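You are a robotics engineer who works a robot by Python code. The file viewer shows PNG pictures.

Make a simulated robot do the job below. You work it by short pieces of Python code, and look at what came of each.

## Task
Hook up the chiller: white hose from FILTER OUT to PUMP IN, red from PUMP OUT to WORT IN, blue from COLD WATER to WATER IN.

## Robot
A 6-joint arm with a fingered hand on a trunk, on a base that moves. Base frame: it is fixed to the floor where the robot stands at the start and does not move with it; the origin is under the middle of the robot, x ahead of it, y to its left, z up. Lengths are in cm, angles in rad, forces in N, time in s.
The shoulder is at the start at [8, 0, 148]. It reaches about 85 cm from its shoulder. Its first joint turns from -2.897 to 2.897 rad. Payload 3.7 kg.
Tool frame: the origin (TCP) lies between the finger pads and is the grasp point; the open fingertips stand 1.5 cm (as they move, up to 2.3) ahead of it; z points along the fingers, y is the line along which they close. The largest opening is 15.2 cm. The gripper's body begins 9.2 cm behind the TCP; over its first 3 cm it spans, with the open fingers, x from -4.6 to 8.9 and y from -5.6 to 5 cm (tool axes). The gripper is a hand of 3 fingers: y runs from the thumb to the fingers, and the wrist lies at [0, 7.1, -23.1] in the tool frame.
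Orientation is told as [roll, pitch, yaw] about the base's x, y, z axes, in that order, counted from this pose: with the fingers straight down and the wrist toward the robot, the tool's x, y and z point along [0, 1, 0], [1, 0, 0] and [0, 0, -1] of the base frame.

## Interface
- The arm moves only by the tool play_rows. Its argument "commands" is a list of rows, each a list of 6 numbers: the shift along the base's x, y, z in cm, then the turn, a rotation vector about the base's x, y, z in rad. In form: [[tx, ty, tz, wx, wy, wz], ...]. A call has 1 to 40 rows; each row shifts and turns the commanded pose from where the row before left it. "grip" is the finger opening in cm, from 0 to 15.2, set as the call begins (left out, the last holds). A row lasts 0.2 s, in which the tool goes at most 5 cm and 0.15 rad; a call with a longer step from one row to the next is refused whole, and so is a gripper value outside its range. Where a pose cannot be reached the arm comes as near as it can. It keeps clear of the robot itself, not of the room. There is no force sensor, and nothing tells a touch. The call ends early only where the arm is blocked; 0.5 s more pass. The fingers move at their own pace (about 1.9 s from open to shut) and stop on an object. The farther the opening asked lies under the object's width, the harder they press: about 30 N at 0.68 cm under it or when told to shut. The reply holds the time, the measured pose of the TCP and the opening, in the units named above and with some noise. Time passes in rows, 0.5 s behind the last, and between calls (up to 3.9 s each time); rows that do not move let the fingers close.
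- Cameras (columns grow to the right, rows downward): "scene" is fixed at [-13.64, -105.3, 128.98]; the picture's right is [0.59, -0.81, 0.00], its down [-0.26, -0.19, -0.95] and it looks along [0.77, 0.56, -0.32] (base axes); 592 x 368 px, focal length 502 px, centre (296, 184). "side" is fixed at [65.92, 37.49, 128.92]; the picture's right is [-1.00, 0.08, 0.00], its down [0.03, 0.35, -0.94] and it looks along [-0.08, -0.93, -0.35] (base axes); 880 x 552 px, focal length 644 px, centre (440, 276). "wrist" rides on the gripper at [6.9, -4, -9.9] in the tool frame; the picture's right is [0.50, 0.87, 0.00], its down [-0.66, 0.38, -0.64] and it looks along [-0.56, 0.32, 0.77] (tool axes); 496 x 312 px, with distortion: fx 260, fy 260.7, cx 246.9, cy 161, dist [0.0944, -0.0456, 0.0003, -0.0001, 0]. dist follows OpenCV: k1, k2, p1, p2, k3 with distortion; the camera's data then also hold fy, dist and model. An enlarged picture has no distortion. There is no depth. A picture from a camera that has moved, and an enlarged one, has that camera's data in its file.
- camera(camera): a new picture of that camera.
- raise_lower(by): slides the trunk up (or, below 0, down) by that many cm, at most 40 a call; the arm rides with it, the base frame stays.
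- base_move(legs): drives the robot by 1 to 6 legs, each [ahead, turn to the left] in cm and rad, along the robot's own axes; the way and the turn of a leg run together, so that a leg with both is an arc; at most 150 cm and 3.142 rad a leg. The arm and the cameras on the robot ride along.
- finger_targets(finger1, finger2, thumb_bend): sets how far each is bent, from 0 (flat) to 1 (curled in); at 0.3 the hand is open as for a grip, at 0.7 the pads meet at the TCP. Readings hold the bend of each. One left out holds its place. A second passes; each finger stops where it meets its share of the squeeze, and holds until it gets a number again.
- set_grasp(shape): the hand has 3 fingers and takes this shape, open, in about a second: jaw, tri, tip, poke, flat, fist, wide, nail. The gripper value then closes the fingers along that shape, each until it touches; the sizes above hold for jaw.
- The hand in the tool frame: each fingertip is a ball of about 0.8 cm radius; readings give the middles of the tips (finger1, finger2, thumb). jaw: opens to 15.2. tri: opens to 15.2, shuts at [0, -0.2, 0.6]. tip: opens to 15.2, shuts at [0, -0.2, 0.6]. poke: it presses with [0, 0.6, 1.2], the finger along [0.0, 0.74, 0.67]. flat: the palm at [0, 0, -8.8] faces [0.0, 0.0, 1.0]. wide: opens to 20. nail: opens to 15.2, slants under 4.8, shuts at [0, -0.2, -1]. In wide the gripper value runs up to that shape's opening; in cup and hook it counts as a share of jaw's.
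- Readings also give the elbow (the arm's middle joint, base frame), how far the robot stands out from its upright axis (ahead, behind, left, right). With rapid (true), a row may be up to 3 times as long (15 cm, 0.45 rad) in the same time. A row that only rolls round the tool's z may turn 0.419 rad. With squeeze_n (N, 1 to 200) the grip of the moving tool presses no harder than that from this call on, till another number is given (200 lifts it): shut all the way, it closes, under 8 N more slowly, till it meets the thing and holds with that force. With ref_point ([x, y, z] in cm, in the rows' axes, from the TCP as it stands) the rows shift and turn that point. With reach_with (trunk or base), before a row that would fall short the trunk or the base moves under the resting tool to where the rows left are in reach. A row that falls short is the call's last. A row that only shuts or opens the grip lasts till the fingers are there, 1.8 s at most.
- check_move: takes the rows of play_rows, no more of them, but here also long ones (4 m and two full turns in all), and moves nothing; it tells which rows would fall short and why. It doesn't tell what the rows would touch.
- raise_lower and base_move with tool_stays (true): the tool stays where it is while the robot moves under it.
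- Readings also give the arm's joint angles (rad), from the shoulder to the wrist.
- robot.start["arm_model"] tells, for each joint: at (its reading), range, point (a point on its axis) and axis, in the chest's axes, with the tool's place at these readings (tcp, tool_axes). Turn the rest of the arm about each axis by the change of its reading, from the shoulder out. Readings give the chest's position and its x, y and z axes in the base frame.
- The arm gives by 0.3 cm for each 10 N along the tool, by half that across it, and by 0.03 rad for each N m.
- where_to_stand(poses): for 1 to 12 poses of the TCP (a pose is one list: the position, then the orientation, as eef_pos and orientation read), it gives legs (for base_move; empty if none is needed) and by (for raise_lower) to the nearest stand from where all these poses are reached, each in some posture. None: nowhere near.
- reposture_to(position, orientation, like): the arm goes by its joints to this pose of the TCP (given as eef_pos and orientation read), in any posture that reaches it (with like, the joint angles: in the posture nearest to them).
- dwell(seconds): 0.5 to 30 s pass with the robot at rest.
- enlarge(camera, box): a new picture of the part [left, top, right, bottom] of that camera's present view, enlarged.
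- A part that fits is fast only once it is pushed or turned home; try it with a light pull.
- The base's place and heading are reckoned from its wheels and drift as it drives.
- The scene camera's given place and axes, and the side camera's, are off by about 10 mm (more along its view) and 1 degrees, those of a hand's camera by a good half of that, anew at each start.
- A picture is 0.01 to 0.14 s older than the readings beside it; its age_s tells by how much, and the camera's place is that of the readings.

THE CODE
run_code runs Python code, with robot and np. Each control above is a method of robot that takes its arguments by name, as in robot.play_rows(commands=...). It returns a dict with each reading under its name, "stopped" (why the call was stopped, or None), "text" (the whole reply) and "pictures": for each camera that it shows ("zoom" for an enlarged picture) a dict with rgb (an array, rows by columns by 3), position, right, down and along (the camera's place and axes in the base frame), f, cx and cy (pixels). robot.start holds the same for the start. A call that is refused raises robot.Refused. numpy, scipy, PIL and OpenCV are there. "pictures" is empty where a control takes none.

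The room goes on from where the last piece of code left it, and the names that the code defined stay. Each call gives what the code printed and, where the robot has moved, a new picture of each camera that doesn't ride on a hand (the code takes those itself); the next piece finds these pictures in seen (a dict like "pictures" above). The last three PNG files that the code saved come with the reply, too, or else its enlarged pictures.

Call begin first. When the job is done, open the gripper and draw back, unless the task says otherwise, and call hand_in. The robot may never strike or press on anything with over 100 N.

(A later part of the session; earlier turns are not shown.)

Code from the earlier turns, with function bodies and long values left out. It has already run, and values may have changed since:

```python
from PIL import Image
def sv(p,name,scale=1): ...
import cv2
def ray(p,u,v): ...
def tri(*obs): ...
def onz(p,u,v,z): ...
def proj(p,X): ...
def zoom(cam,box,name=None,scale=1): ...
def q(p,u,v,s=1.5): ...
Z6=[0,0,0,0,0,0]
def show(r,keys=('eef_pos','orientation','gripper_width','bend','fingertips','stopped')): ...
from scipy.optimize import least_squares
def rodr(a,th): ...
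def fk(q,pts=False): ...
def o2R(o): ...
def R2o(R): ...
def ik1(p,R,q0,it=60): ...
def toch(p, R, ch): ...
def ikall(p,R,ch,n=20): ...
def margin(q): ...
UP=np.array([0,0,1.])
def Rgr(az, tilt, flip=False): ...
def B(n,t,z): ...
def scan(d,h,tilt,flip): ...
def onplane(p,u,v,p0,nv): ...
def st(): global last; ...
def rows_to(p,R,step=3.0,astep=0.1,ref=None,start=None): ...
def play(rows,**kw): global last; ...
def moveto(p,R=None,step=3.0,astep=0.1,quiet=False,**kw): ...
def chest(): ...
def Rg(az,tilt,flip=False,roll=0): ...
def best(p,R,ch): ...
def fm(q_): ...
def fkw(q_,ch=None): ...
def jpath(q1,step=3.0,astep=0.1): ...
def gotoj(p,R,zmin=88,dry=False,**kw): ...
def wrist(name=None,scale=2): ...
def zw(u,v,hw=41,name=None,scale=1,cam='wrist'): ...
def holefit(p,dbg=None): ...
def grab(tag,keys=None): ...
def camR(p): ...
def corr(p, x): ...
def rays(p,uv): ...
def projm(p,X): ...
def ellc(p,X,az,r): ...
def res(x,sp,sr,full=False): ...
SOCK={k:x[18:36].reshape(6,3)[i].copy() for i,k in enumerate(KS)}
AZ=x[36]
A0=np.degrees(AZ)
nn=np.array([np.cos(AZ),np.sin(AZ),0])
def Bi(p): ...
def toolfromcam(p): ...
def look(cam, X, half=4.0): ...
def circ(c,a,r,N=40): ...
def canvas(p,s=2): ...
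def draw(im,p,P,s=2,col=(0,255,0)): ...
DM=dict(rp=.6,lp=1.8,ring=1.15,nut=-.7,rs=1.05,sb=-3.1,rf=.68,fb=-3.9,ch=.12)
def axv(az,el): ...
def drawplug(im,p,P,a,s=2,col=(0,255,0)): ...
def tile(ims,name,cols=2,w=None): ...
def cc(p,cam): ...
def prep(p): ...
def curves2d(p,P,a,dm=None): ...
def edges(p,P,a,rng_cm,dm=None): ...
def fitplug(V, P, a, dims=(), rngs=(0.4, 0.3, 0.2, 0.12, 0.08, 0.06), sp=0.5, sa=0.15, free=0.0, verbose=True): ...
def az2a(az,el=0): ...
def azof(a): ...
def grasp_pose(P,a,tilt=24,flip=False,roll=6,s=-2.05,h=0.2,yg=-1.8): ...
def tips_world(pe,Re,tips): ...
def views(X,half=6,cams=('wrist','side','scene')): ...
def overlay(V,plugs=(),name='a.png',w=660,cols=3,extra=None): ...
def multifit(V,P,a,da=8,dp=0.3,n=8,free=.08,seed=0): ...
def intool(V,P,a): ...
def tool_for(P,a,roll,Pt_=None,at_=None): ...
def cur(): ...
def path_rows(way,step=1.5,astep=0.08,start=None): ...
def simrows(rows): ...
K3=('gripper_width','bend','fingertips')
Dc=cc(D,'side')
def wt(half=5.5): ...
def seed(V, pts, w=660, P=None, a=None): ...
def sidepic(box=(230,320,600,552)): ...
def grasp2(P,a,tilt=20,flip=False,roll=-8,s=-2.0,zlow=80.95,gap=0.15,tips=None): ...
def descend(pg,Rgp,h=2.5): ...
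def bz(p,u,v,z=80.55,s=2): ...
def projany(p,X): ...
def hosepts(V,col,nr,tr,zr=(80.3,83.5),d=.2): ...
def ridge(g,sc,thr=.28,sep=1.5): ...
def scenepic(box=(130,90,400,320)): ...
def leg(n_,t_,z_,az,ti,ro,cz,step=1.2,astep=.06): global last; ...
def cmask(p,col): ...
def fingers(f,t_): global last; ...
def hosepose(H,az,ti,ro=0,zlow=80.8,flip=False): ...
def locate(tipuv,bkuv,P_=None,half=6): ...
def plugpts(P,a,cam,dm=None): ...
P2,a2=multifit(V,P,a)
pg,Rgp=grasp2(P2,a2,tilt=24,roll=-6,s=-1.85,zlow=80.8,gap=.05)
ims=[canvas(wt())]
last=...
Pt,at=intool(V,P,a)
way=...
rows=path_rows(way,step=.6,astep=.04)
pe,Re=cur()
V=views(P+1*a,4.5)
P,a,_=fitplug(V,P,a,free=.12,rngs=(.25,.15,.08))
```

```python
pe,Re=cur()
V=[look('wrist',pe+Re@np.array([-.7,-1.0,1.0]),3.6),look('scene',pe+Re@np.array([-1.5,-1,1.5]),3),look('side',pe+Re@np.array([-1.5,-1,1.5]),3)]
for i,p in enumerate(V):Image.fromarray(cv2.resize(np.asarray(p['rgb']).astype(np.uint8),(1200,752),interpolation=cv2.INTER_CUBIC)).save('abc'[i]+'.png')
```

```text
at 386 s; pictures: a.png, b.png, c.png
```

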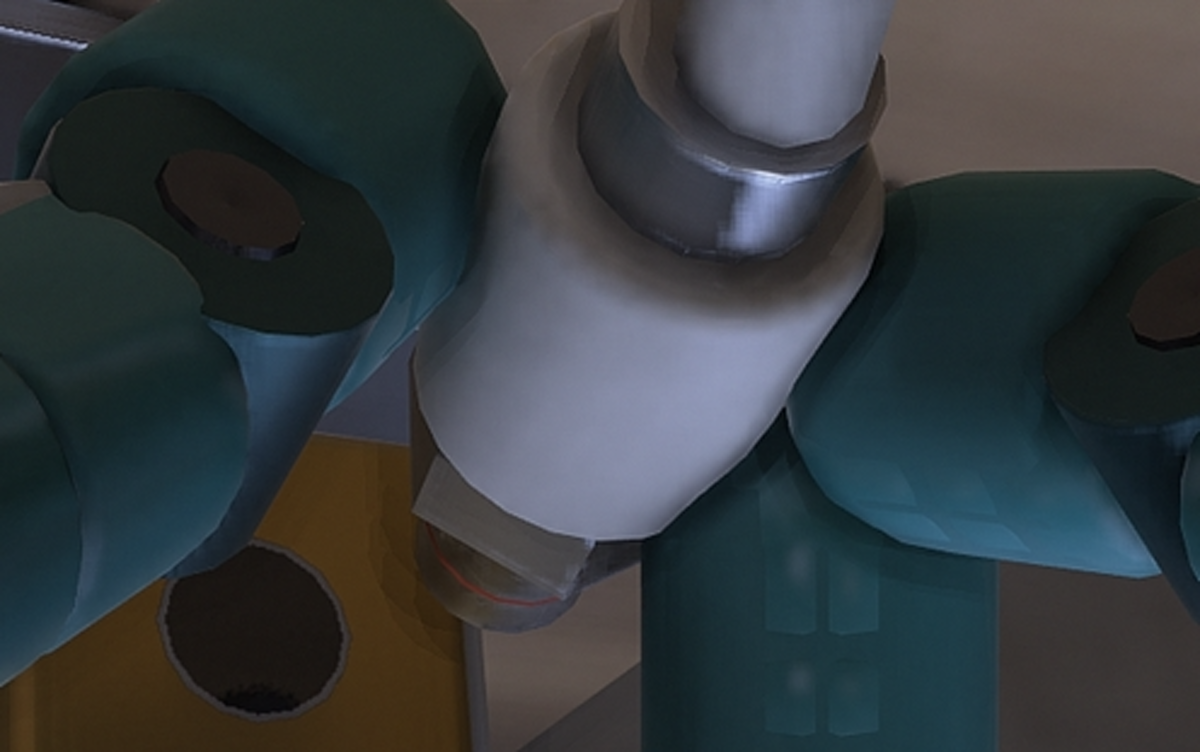

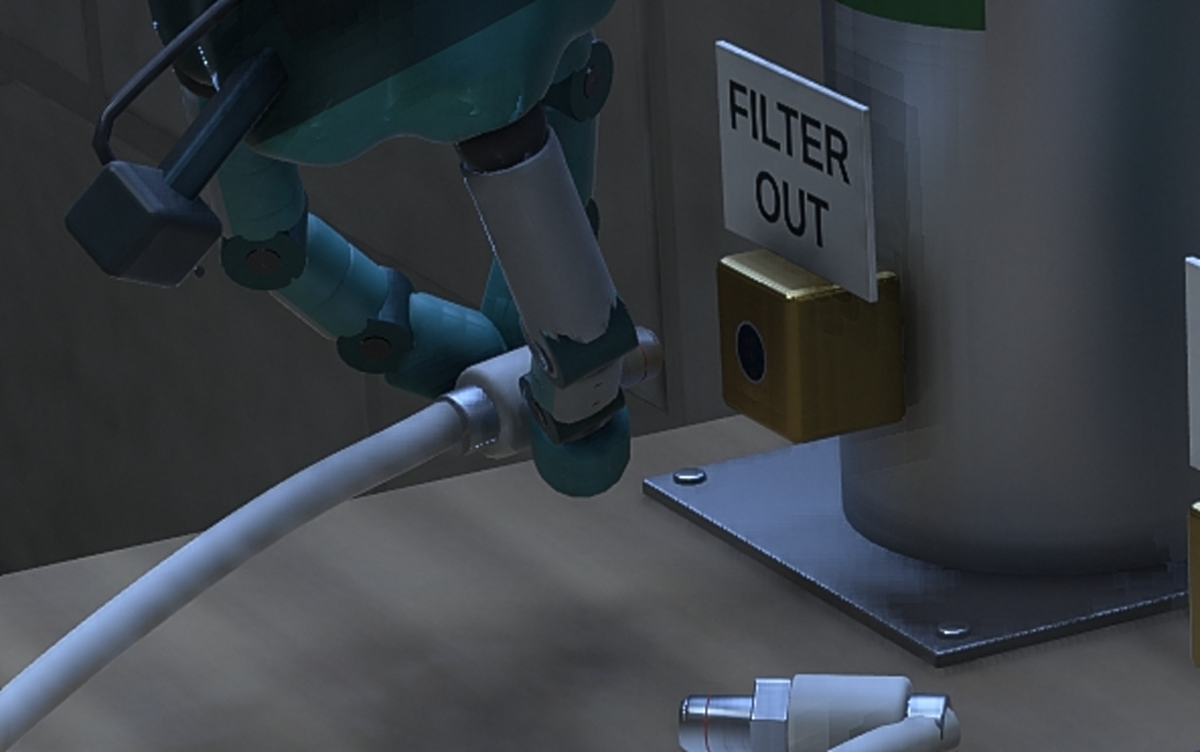

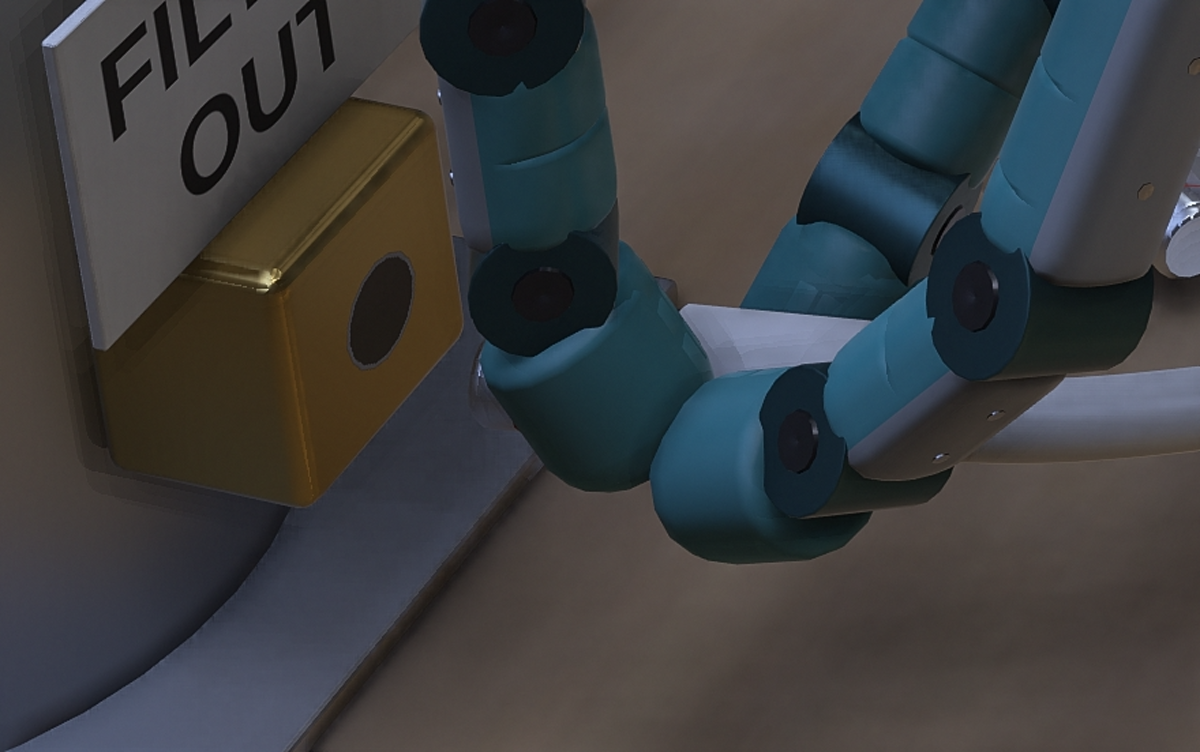

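```python
FEAT=lambda:{'fb':(DM['rf'],DM['fb']),'fj':(DM['rf'],DM['sb']),'sf':(DM['rs'],DM['nut']),'ring':(DM['rp'],DM['ring']),'tip':(DM['rp'],DM['lp']-DM['ch']),'face':(DM['rp']-DM['ch'],DM['lp'])}
def manfit(V,obs,P,a,W=1200,H=752,wts=None):
    L=[]
    for i,f,pts in obs:
        p=V[i];h,w=p['rgb'].shape[:2]
        for u,v in pts:L.append((i,f,np.array([(u+.5)*w/W-.5,(v+.5)*h/H-.5])))
    def rs(x):
        P=x[:3];a=axv(x[3],x[4]);r=[];cache={}
        for i,f,uv in L:
            p=V[i];sc=p['f']/np.linalg.norm(P-p['position'])
            if f in('S','Pn','F'):
                o,d=ray(p,*uv);nv=np.cross(d,a);e=abs((P-o)@nv)/np.linalg.norm(nv)-{'S':DM['rs'],'Pn':DM['rp'],'F':DM['rf']}[f]
            else:
                if (i,f) not in cache:
                    rr,s=FEAT()[f];cache[i,f]=projm(p,circ(P+s*a,a,rr,121))
                C=cache[i,f];j=np.argmin(np.linalg.norm((C[:-1]+C[1:])/2-uv,axis=1));t_=C[j+1]-C[j];t_/=np.linalg.norm(t_)
                e=(t_[0]*(uv-C[j])[1]-t_[1]*(uv-C[j])[0])/sc
            r.append(e*(wts[i] if wts else 1))
        return np.array(r)
    so=least_squares(rs,np.r_[P,np.arctan2(a[1],a[0]),np.arcsin(a[2])],loss='soft_l1',f_scale=.04);x=so.x
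    print('man',Bi(x[:3]),'az %.1f el %.1f'%(np.degrees(x[3])-A0,np.degrees(x[4])),'rms %.3f'%so.fun.std(),[round(float(np.sqrt(np.mean([e*e for e,l in zip(so.fun,L) if l[0]==i] or [0]))),3) for i in range(len(V))])
    return x[:3],axv(x[3],x[4])
def pin_socket(p,k,uv,W=1200,H=752):
    # shift the picture's centre so that socket k falls on the seen hole
    h,w=p['rgb'].shape[:2];u=np.array([(uv[0]+.5)*w/W-.5,(uv[1]+.5)*h/H-.5]);d=u-ellc(p,SOCK[k],AZ,.73)
    print('socket off cm',d/p['f']*np.linalg.norm(SOCK[k]-p['position']));p['cx']+=d[0];p['cy']+=d[1]
pin_socket(V[0],'filter',(255,630));pin_socket(V[1],'filter',(751,352));pin_socket(V[2],'filter',(381,310))
ob=[(0,'fb',[(619,45),(640,95),(685,143),(735,168),(790,180),(845,165),(875,135),(886,95)]),(0,'fj',[(580,115),(595,180),(650,235),(720,258),(785,252)]),
(0,'sf',[(415,370),(425,425),(462,475),(520,518),(590,540),(655,538)]),(0,'ring',[(432,535),(455,575),(490,597),(530,604),(560,598)]),(0,'tip',[(420,575),(450,610),(490,630),(530,630),(565,612)]),
(1,'ring',[(641,335),(646,355),(646,378)]),(1,'tip',[(655,335),(663,355),(660,372)]),(1,'fb',[(458,405),(466,425),(465,450)]),(1,'F',[(465,388),(482,448)]),(1,'S',[(480,363),(520,348),(510,456)]),(2,'S',[(700,304),(860,320)])]
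P0=pe+Re@np.array([-1.7,-1.0,1.4]);a0=Re@np.array([-.92,.05,.39]);a0/=np.linalg.norm(a0)
P,a=manfit(V,ob,P0,a0);intool(V,P,a)
Pw,aw=manfit(V,ob[:5],P0,a0);intool(V,Pw,aw)
overlay(V,[(P,a)],extra=[circ(SOCK['filter'],nn,.73)])
```

```text
socket off cm [0.01 0.11]
socket off cm [ 0.01 -0.01]
socket off cm [0.03 0.01]
man [80.41 13.87 85.7 ] az 11.9 el 3.3 rms 0.041 [0.022, 0.067, 0.01]
in tool [-1.44 -0.93  1.34] [-0.924, 0.162, 0.347]
man [80.7  14.02 85.56] az 11.4 el 3.9 rms 0.016 [0.016, 0.0, 0.0]
in tool [-1.67 -0.85  1.61] [-0.929, 0.158, 0.336]
at 386 s; pictures: a.png
```

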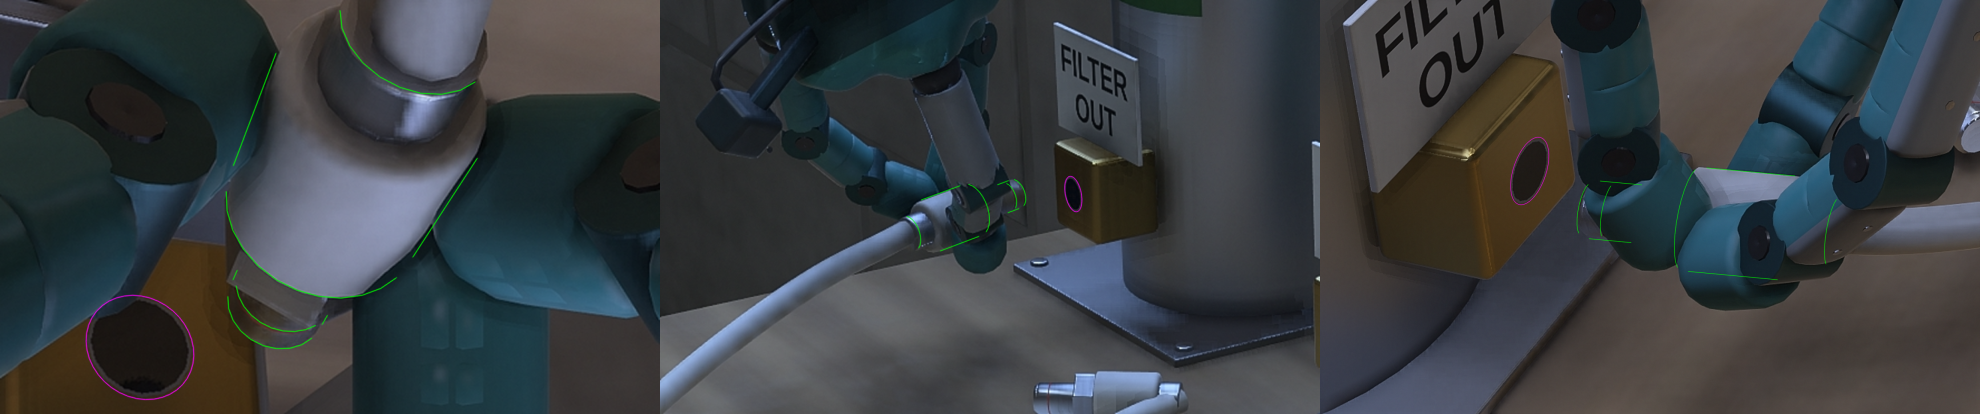

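```python
Pt,at=intool(V,P,a)
for ro in (15,19,24,30):print(ro,fm(best(*tool_for(SOCK['filter']+.5*nn,az2a(0),ro),chest())))
def finger_clear(pe,Re):
    pts=np.array([[-4.0,2.3,-4.4],[-2.1,1.2,-1.6],[-.7,.4,.5],[0,-5.2,-4.4],[-3.65,2.1,-9.5]]);return np.array([Bi(pe+Re@p_) for p_ in pts])
print(finger_clear(*tool_for(SOCK['filter'],az2a(0),22)))
```

```text
in tool [-1.44 -0.93  1.34] [-0.924, 0.162, 0.347]
15   -  
19   -  
24   -  
30   -  
[[84.86 13.79 92.6 ]
 [83.9  14.14 89.19]
 [83.2  14.41 86.65]
 [79.95  8.02 88.75]
 [82.73 12.19 96.97]]
at 386 s; pictures: none, as the robot has not moved
```

```python
def inhand_view():
    pe,Re=cur();return look('wrist',pe+Re@np.array([-.4,-1.0,0.8]),4.0)
def big(p,name):Image.fromarray(cv2.resize(np.asarray(p['rgb']).astype(np.uint8),(1200,752),interpolation=cv2.INTER_CUBIC)).save(name)
play([[*(-.5*nn),0,0,0]]*2)
last=robot.raise_lower(by=-7,tool_stays=True)
ims=[canvas(inhand_view())]
for f in (0.695,0.68):
    last=robot.finger_targets(finger1=f);show(last,K3);ims.append(canvas(inhand_view()))
tile(ims,'a.png',3,660)
```

```text
{'gripper_width': 2.09, 'bend': [0.68, 0.71, 0.64], 'fingertips': [[0.89, 0.53, 0.72], [-0.6, 0.47, 0.48], [-0.01, -2.86, 1.05]]}
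{'gripper_width': 2.19, 'bend': [0.68, 0.71, 0.64], 'fingertips': [[1.02, 0.6, 0.6], [-0.68, 0.3, 0.48], [-0.01, -2.86, 1.05]]}
at 390 s; pictures: scene, side, a.png
```

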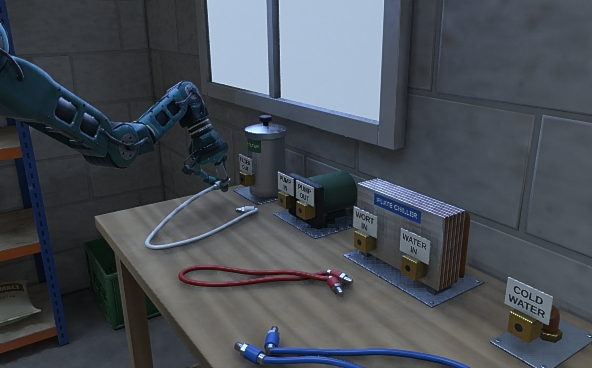

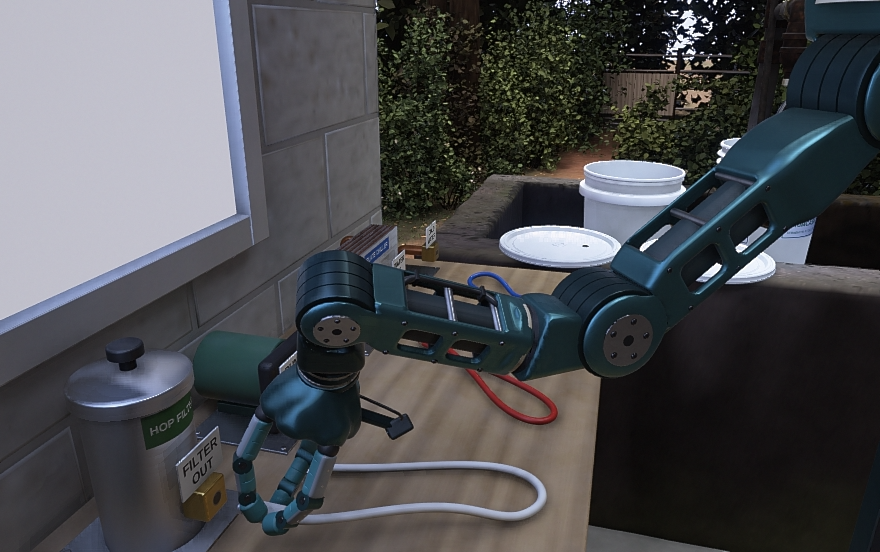

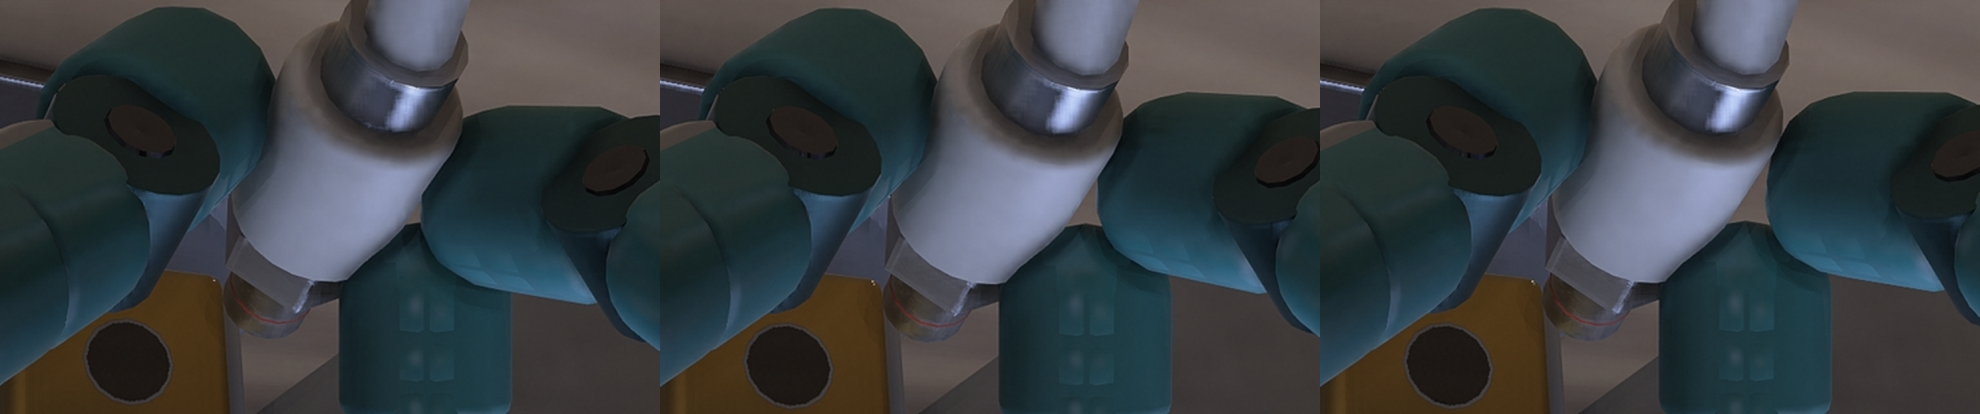

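```python
last=robot.finger_targets(finger1=0.705);show(last,K3)
for cz in (125,121,117):
    print(cz,[(ro,fm(best(*tool_for(SOCK['filter']+.3*nn,az2a(0),ro),(*chest()[:3],cz)))) for ro in (0,8,15,22,30)])
```

```text
{'gripper_width': 2.02, 'bend': [0.69, 0.7, 0.64], 'fingertips': [[0.88, 0.49, 0.63], [-0.62, 0.41, 0.51], [-0.01, -2.86, 1.05]]}
125 [(0, '  -  '), (8, '  -  '), (15, '  -  '), (22, '0.35(j5)'), (30, '0.31(j5)')]
121 [(0, '  -  '), (8, '  -  '), (15, '0.24(j3)'), (22, '0.21(j5)'), (30, '0.19(j5)')]
117 [(0, '  -  '), (8, '  -  '), (15, '0.17(j5)'), (22, '0.11(j5)'), (30, '0.09(j5)')]
at 392 s; pictures: scene, side
```

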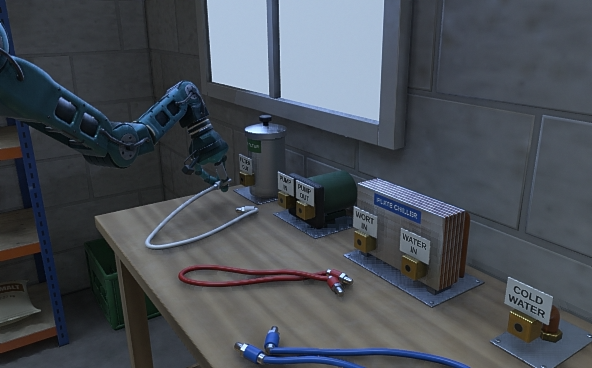

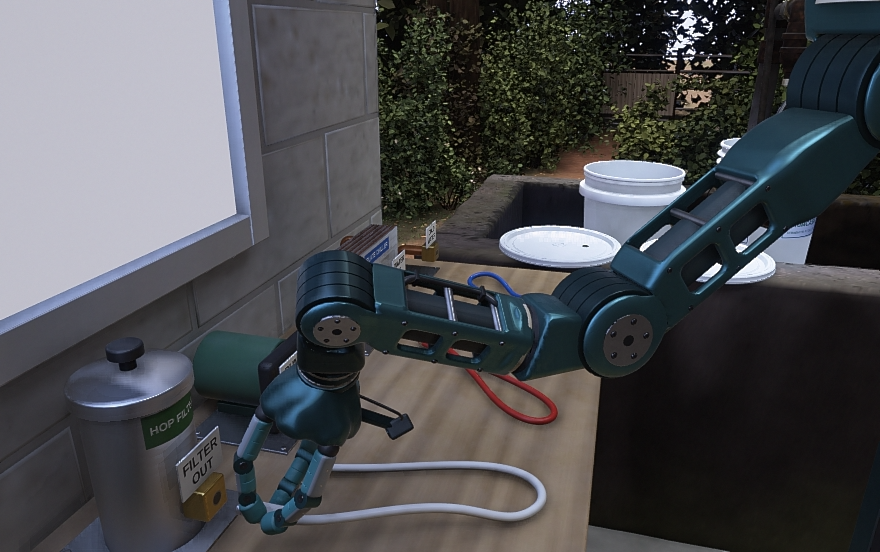

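```python
def sockviews(k,half=3.2,back=1.2):
    X=SOCK[k]-back*nn
    pe,Re=cur()
    return [look('wrist',0.5*(X+pe+Re@np.array([0,-1,.8])),4.2),look('side',X,half),look('scene',X,half)]
def held(V):
    pe,Re=V[0]['tool'];return pe+Re@Pt,Re@at
rows=path_rows([tool_for(SOCK['filter']-3.2*nn,az2a(0),24),tool_for(SOCK['filter']-2.3*nn,az2a(0),24)],step=.4,astep=.03)
if simrows(rows):play(rows)
show(last,K3)
V=sockviews('filter');P,a=held(V);print(Bi(P-SOCK['filter']),azof(a)-A0,np.degrees(np.arcsin(a[2])))
overlay(V,[(P,a)],'a.png',w=940,cols=2,extra=[circ(SOCK['filter'],nn,.73)])
```

```text
sim ok: rows 11 min margin 0.14 elbow z 103.9 q [-0.53  0.91  0.91 -0.39 -1.82 -0.8 ]
{'gripper_width': 2.05, 'bend': [0.69, 0.71, 0.64], 'fingertips': [[0.88, 0.49, 0.63], [-0.59, 0.27, 0.67], [-0.01, -2.86, 1.05]]}
[-2.42 -0.07  0.17] 0.14602373693365678 0.27463286653960384
at 395 s; pictures: scene, side, a.png
```

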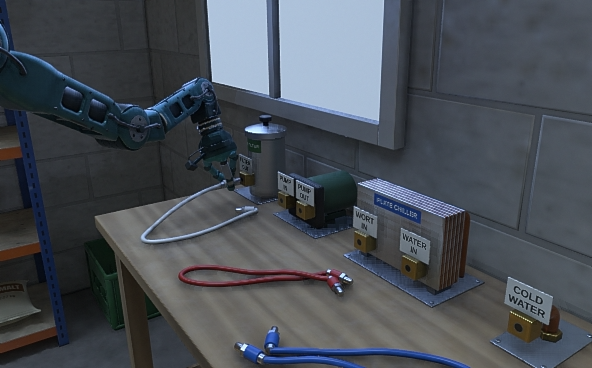

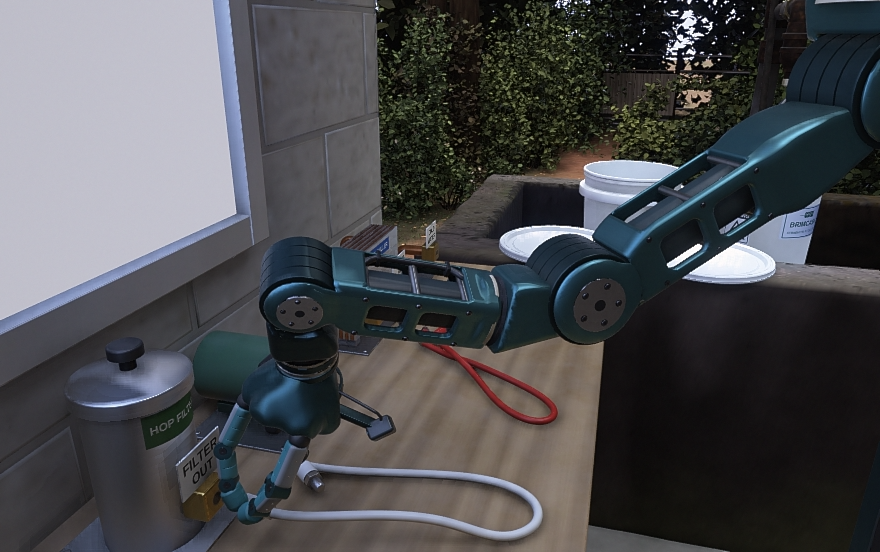

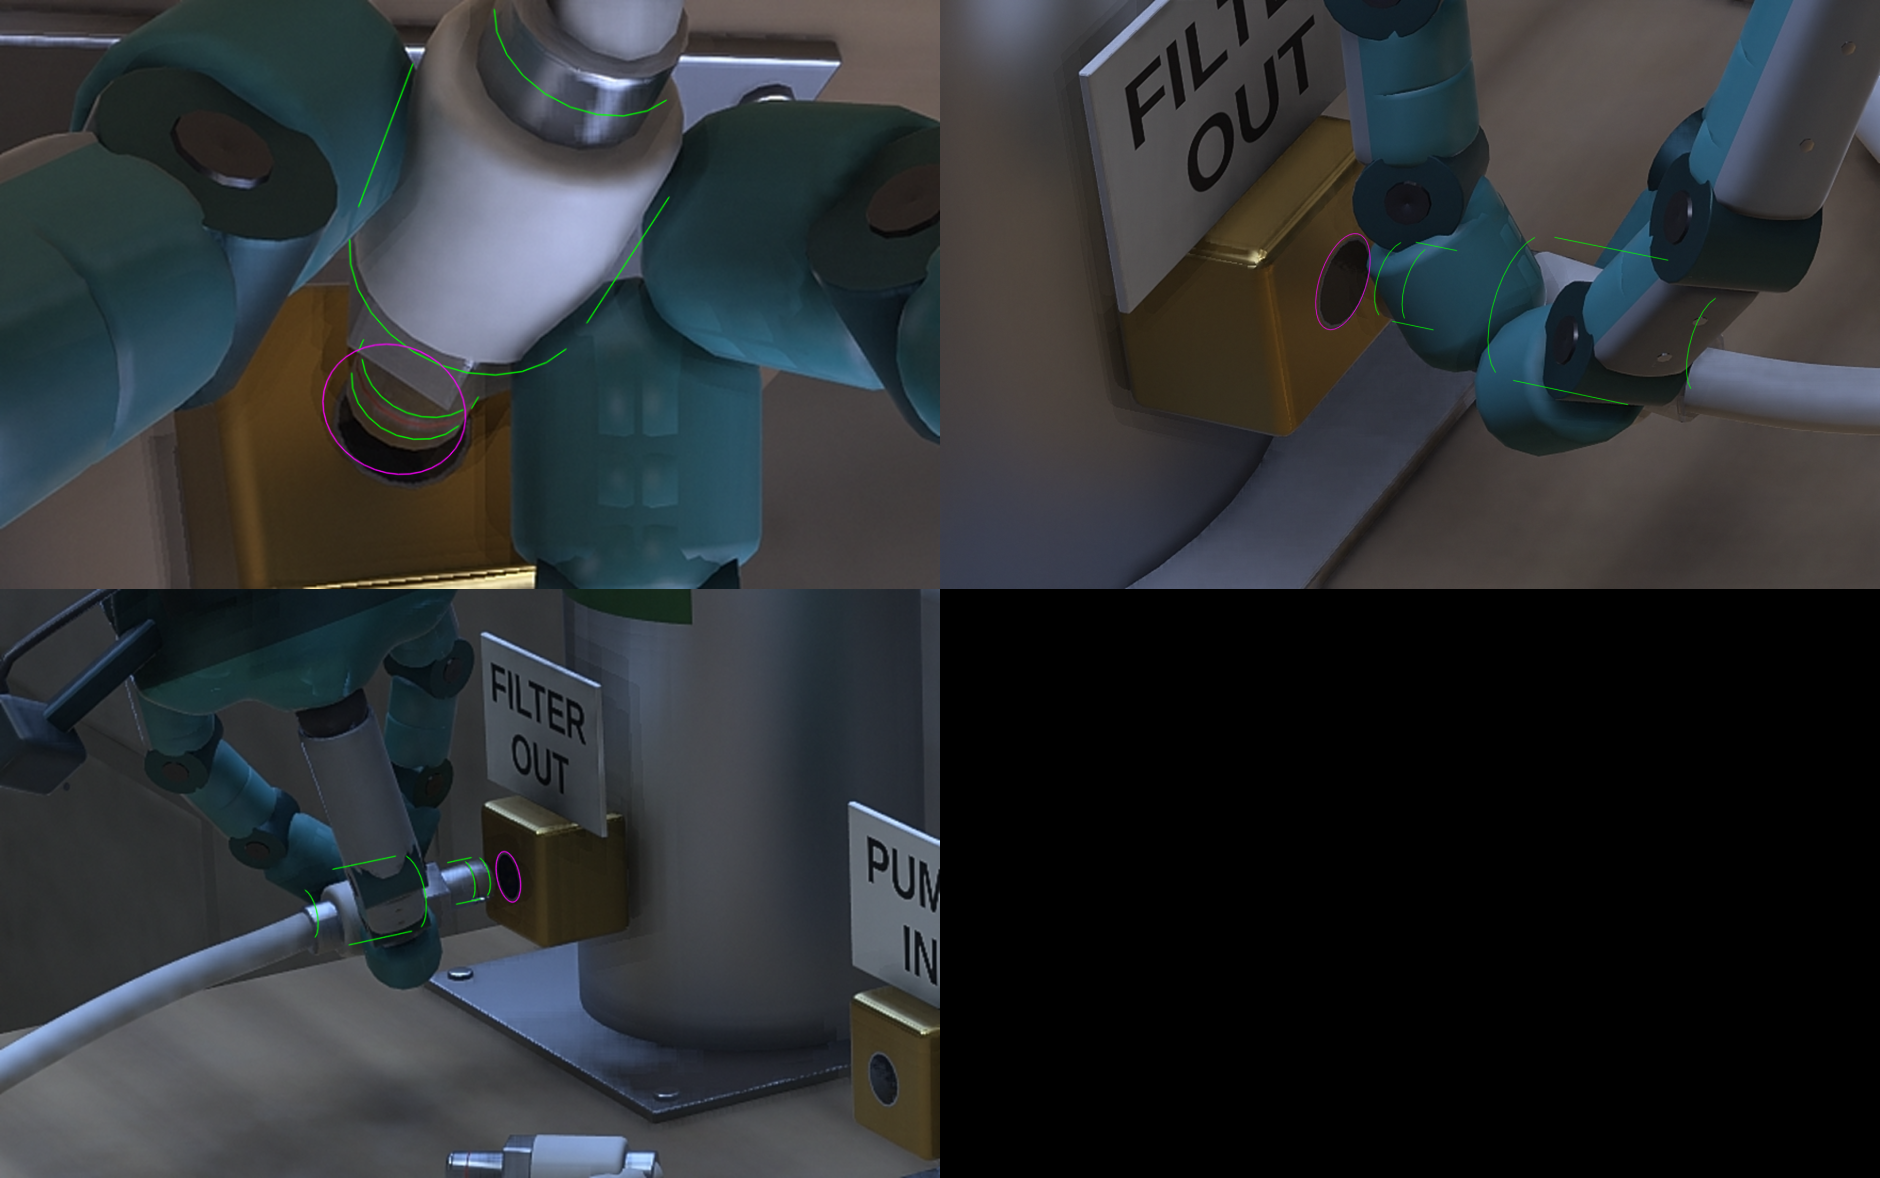

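```python
pin_socket(V[0],'filter',(400,420),940,589);pin_socket(V[1],'filter',(403,283),940,589);pin_socket(V[2],'filter',(508,288),940,589)
ob=[(0,'fb',[(503,5),(520,42),(552,72),(590,86),(630,84),(665,66),(686,35)]),(0,'fj',[(478,50),(495,95),(530,130),(580,147),(620,140)]),(0,'sf',[(352,245),(365,290),(400,330),(440,355),(490,363),(520,360)]),(0,'ring',[(365,390),(385,410),(420,425),(455,424)]),(0,'tip',[(350,405),(375,437),(410,450),(445,445)]),
(2,'fb',[(305,318),(315,340),(316,362)]),(2,'S',[(340,295)]),(2,'Pn',[(460,275),(470,313)]),(2,'ring',[(474,290)]),(2,'tip',[(487,290)]),(1,'S',[(605,253),(650,265)])]
P,a=manfit(V,ob,P,a,940,589);intool(V,P,a)
def rel(P,a,k):
    print('nut',Bi(P-SOCK[k]),'tip',Bi(P+1.6*a-SOCK[k]),'az %.1f el %.1f'%(azof(a)-A0,np.degrees(np.arcsin(a[2]))))
rel(P,a,'filter')
P_,a_,_=fitplug(V,P,a,free=.03,rngs=(.1,.06));rel(P_,a_,'filter');intool(V,P_,a_)
overlay([V[0],V[2]],[(P_,a_)],'a.png',w=940,cols=2,extra=[circ(SOCK['filter'],nn,.73)])
```

```text
socket off cm [0.06 0.12]
socket off cm [0.01 0.03]
socket off cm [0.   0.02]
man [81.6  13.16 85.67] az -1.6 el 4.7 rms 0.058 [0.051, 0.08, 0.074]
in tool [-1.46 -0.99  1.46] [-0.949, 0.165, 0.268]
nut [-2.37 -0.09  0.05] tip [-0.78 -0.13  0.18] az -1.6 el 4.7
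P [81.63 13.16 85.62] az -2.5 el 4.7 n [60, 15, 53] off [-0.0, 0.01, 0.04, 0.02, -0.01, 0.0] {}
nut [-2.33 -0.08  0.  ] tip [-0.74 -0.15  0.13] az -2.5 el 4.7
in tool [-1.49 -0.99  1.51] [-0.953, 0.15, 0.264]
at 395 s; pictures: a.png
```

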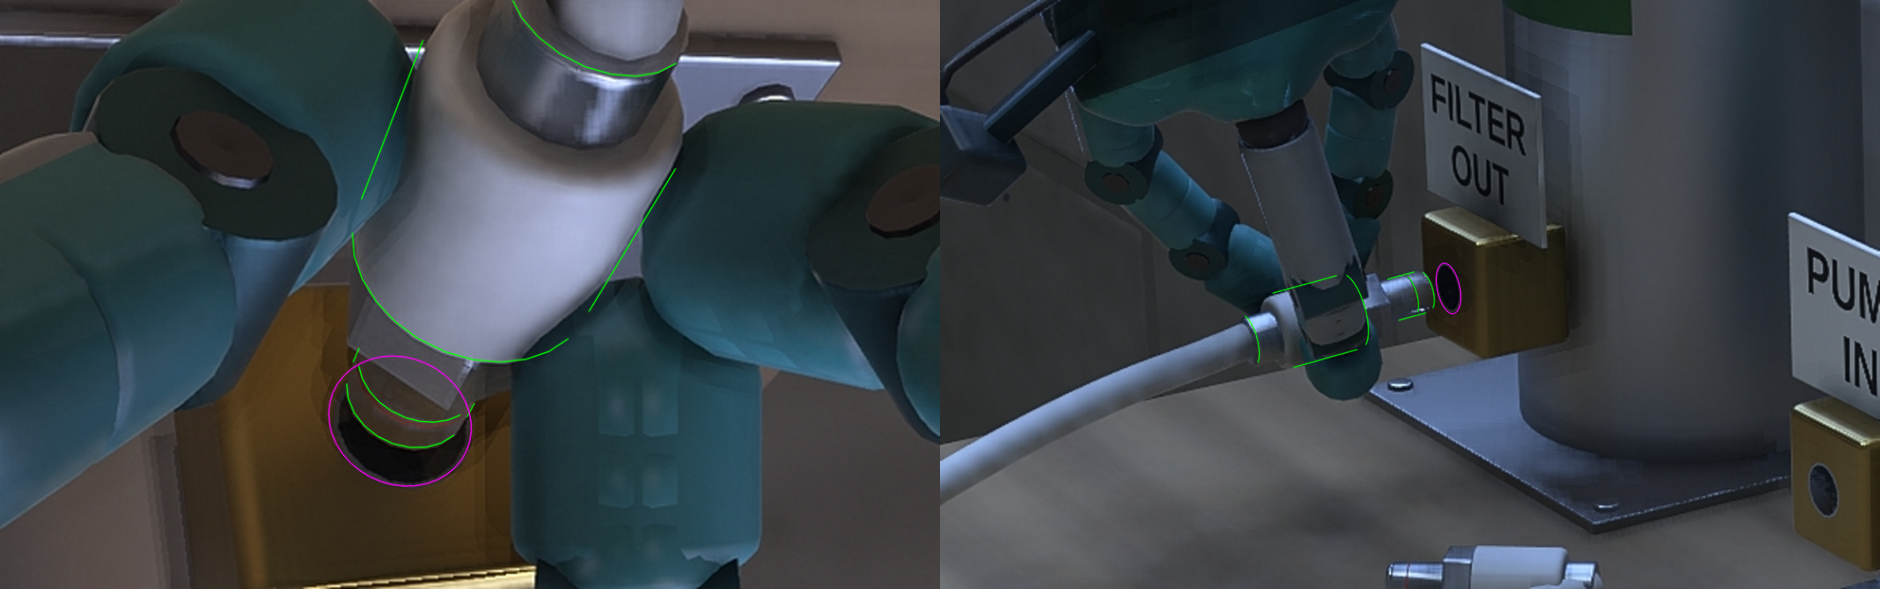

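```python
Pt,at=intool(V,P_,a_)
pe,Re=V[0]['tool'];tip=P_+1.6*a_
play([[*B(0,.07,-.07),0,0,.012]]*2,ref_point=[float(x) for x in tip-pe])
p_start=cur()[0];ims=[];tot=0
for d in (.6,.4,.4):
    play([[*(d/4*nn),0,0,0]]*4);tot+=d
    V=sockviews('filter');print(tot,Bi(V[0]['tool'][0]-p_start),end=' ');show(last,K3)
    ims.append([canvas(V[0]),canvas(zoom('scene',[205,140,275,195]))])
tile([i[0] for i in ims]+[i[1] for i in ims],'a.png',3,660)
```

```text
in tool [-1.49 -0.99  1.51] [-0.953, 0.15, 0.264]
0.6 [ 0.68 -0.08  0.09] {'gripper_width': 1.43, 'bend': [0.68, 0.71, 0.66], 'fingertips': [[0.83, 0.47, 0.69], [-0.52, 0.24, 0.57], [-0.04, -2.3, 0.98]]}
1.0 [ 0.98 -0.08  0.03] {'gripper_width': 1.4, 'bend': [0.69, 0.71, 0.66], 'fingertips': [[0.83, 0.47, 0.69], [-0.57, 0.36, 0.47], [-0.04, -2.3, 0.98]]}
1.4 [ 1.45 -0.1  -0.13] {'gripper_width': 1.4, 'bend': [0.69, 0.71, 0.66], 'fingertips': [[0.83, 0.47, 0.69], [-0.57, 0.36, 0.47], [-0.04, -2.3, 0.98]]}
at 402 s; pictures: scene, side, a.png
```

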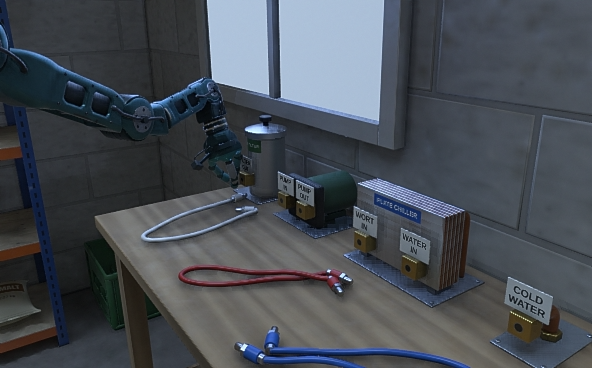

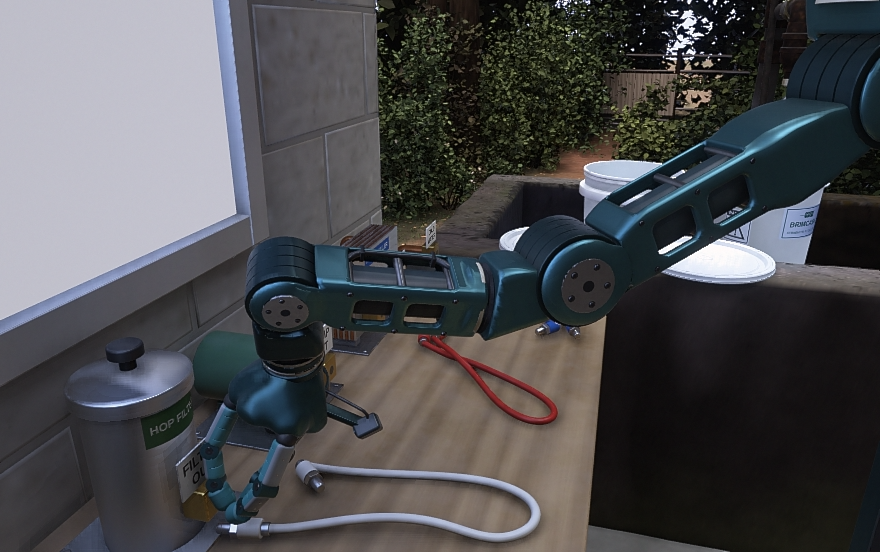

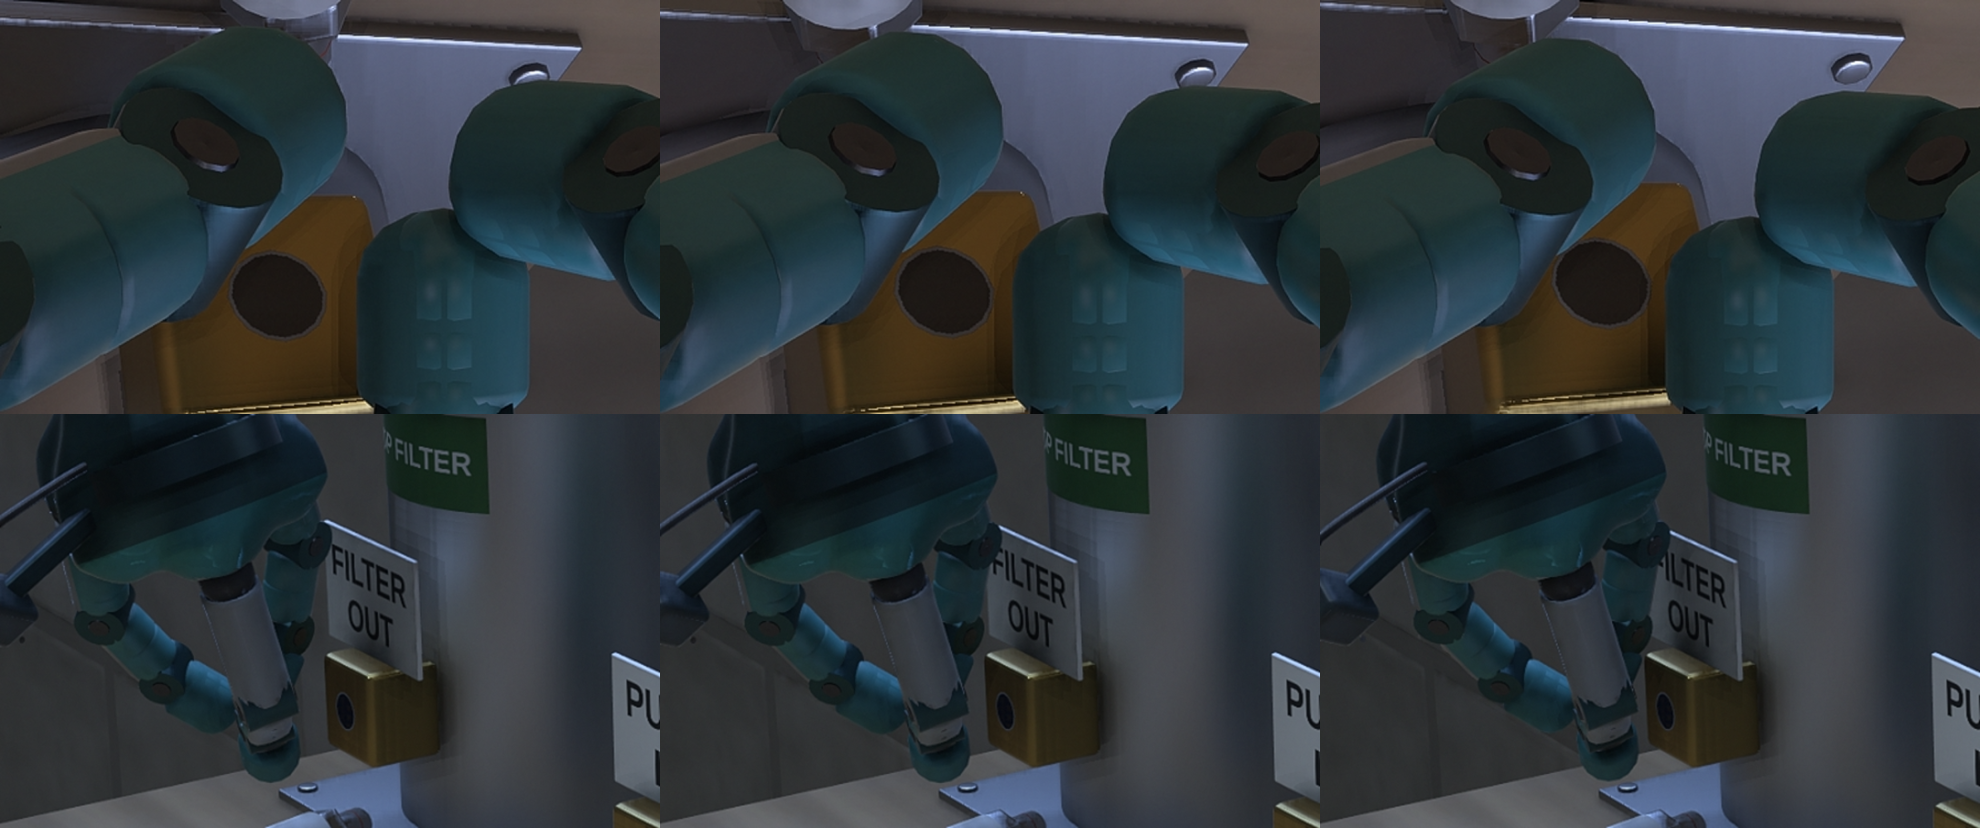

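```python
play([[*B(-1,0,.4),0,0,0]]*6)
fingers(0.70,0.55)
last=robot.raise_lower(by=6,tool_stays=True)
R=Rg(A0+35,20,0,-3)
gotoj(B(66,3,87),R,zmin=85.5)
tips=np.array(last['fingertips']);tw=tips@R.T
p=B(66,4.5,0);p[2]=81.3-tw[:,2].min();moveto(p,R,step=1)
z=81.3
for i in range(9):
    play([[0,0,-.12,0,0,0]]);z-=.12;pe,Re=cur();p1,R1=st()
    print(round(z,2),(pe+np.array(last['fingertips'])@Re.T)[:,2],(p1+np.array(last['fingertips'])@R1.T)[:,2])
play([[0,0,.8,0,0,0]]*6)
```

```text
{'gripper_width': 2.74, 'bend': [0.69, 0.7, 0.55], 'fingertips': [[0.79, 0.48, 0.68], [-0.65, 0.39, 0.65], [0.04, -3.7, 0.58]]}
jpath 10 min z 86.5 max n 76.2 q [-0.6   0.23  1.85 -0.75 -1.67 -1.7 ]
at [ 62.94 -20.19  87.14] err [ 0.01 -0.06  0.14] aerr [0.007, 0.003, 0.001] q [-0.595, 0.239, 0.0, 1.852, -0.742, -1.679, -1.709] chz 130.83
at [ 63.31 -18.67  82.24] err [-0.14  0.06  0.01] aerr [0.0, 0.0, -0.003] q [-0.634, 0.222, 0.0, 1.684, -0.757, -1.569, -1.553] chz 130.83
81.18 [81.12 81.65 81.69] [81.23 81.75 81.79]
81.06 [80.95 81.47 81.51] [81.1  81.62 81.66]
80.94 [80.89 81.42 81.45] [80.92 81.44 81.48]
80.82 [80.81 81.37 81.41] [80.84 81.39 81.43]
80.7 [80.88 81.34 81.22] [80.88 81.33 81.22]
80.58 [80.8  81.34 81.27] [80.92 81.46 81.39]
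80.46 [80.89 81.3  81.23] [80.88 81.29 81.23]
80.34 [80.89 81.22 81.24] [80.89 81.21 81.23]
80.22 [80.95 81.37 81.3 ] [80.87 81.28 81.21]
at 418 s; pictures: scene, side
```

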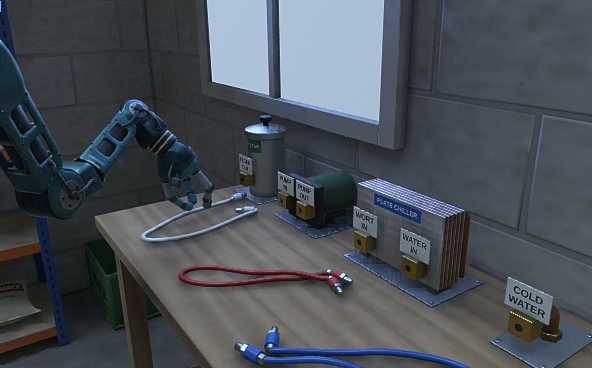

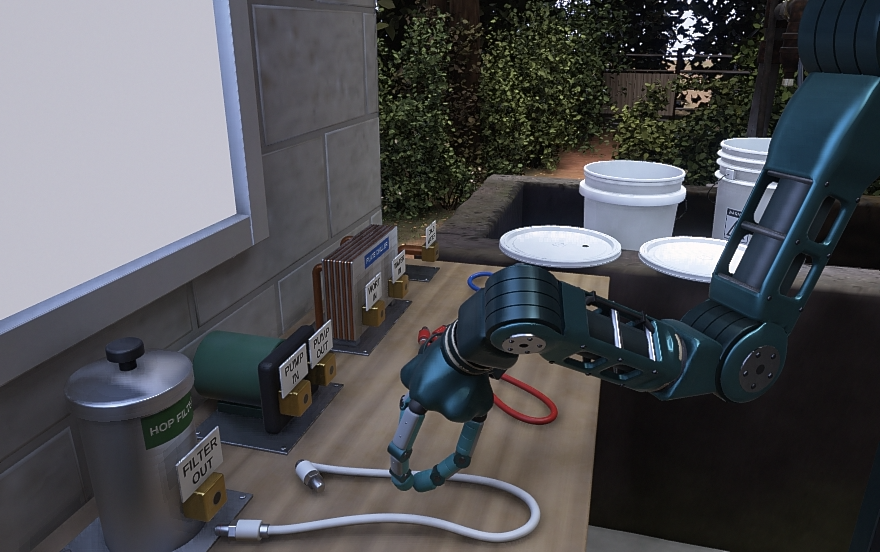

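```python
def settle():
    global last
    for i in range(5):
        b=np.array(last['bend']);last=robot.dwell(seconds=0.5)
        if np.abs(np.array(last['bend'])-b).max()<0.012:break
def ft(**kw):
    global last
    last=robot.finger_targets(**kw);return last
play([[0,0,1,0,0,0]]*4)
ft(finger2=0.5,thumb_bend=0.5);settle()
ims=[]
for f in (0.0,0.15,0.9,1.0):
    ft(finger1=f);settle();print(f,end=' ');show(last,K3)
    if f==1.0:ft(finger2=0.59,thumb_bend=0.59);show(last,K3)
    if f in(0.0,1.0):ims+=[canvas(wrist()),canvas(look('side',st()[0]+3*UP,12),1)]
tile(ims,'a.png',2,760)
```

```text
0.0 {'gripper_width': 12.67, 'bend': [0.04, 0.5, 0.49], 'fingertips': [[9.82, 5.68, -1.18], [-3.99, 2.27, 0.56], [-0.03, -4.36, 0.42]]}
0.15 {'gripper_width': 11.53, 'bend': [0.15, 0.5, 0.49], 'fingertips': [[8.78, 5.1, -0.34], [-3.99, 2.27, 0.56], [-0.08, -4.47, 0.48]]}
0.9 {'gripper_width': 3.42, 'bend': [0.87, 0.5, 0.5], 'fingertips': [[-1.44, -0.82, -2.15], [-3.99, 2.27, 0.56], [0.02, -4.61, 0.65]]}
1.0 {'gripper_width': 3.9, 'bend': [1.0, 0.5, 0.51], 'fingertips': [[-1.92, -1.04, -4.76], [-3.99, 2.27, 0.56], [-0.01, -3.45, -0.24]]}
{'gripper_width': 3.32, 'bend': [1.0, 0.59, 0.6], 'fingertips': [[-1.92, -1.04, -4.76], [-2.62, 1.48, 0.6], [-0.01, -1.91, -0.27]]}
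at 436 s; pictures: scene, side, a.png
```

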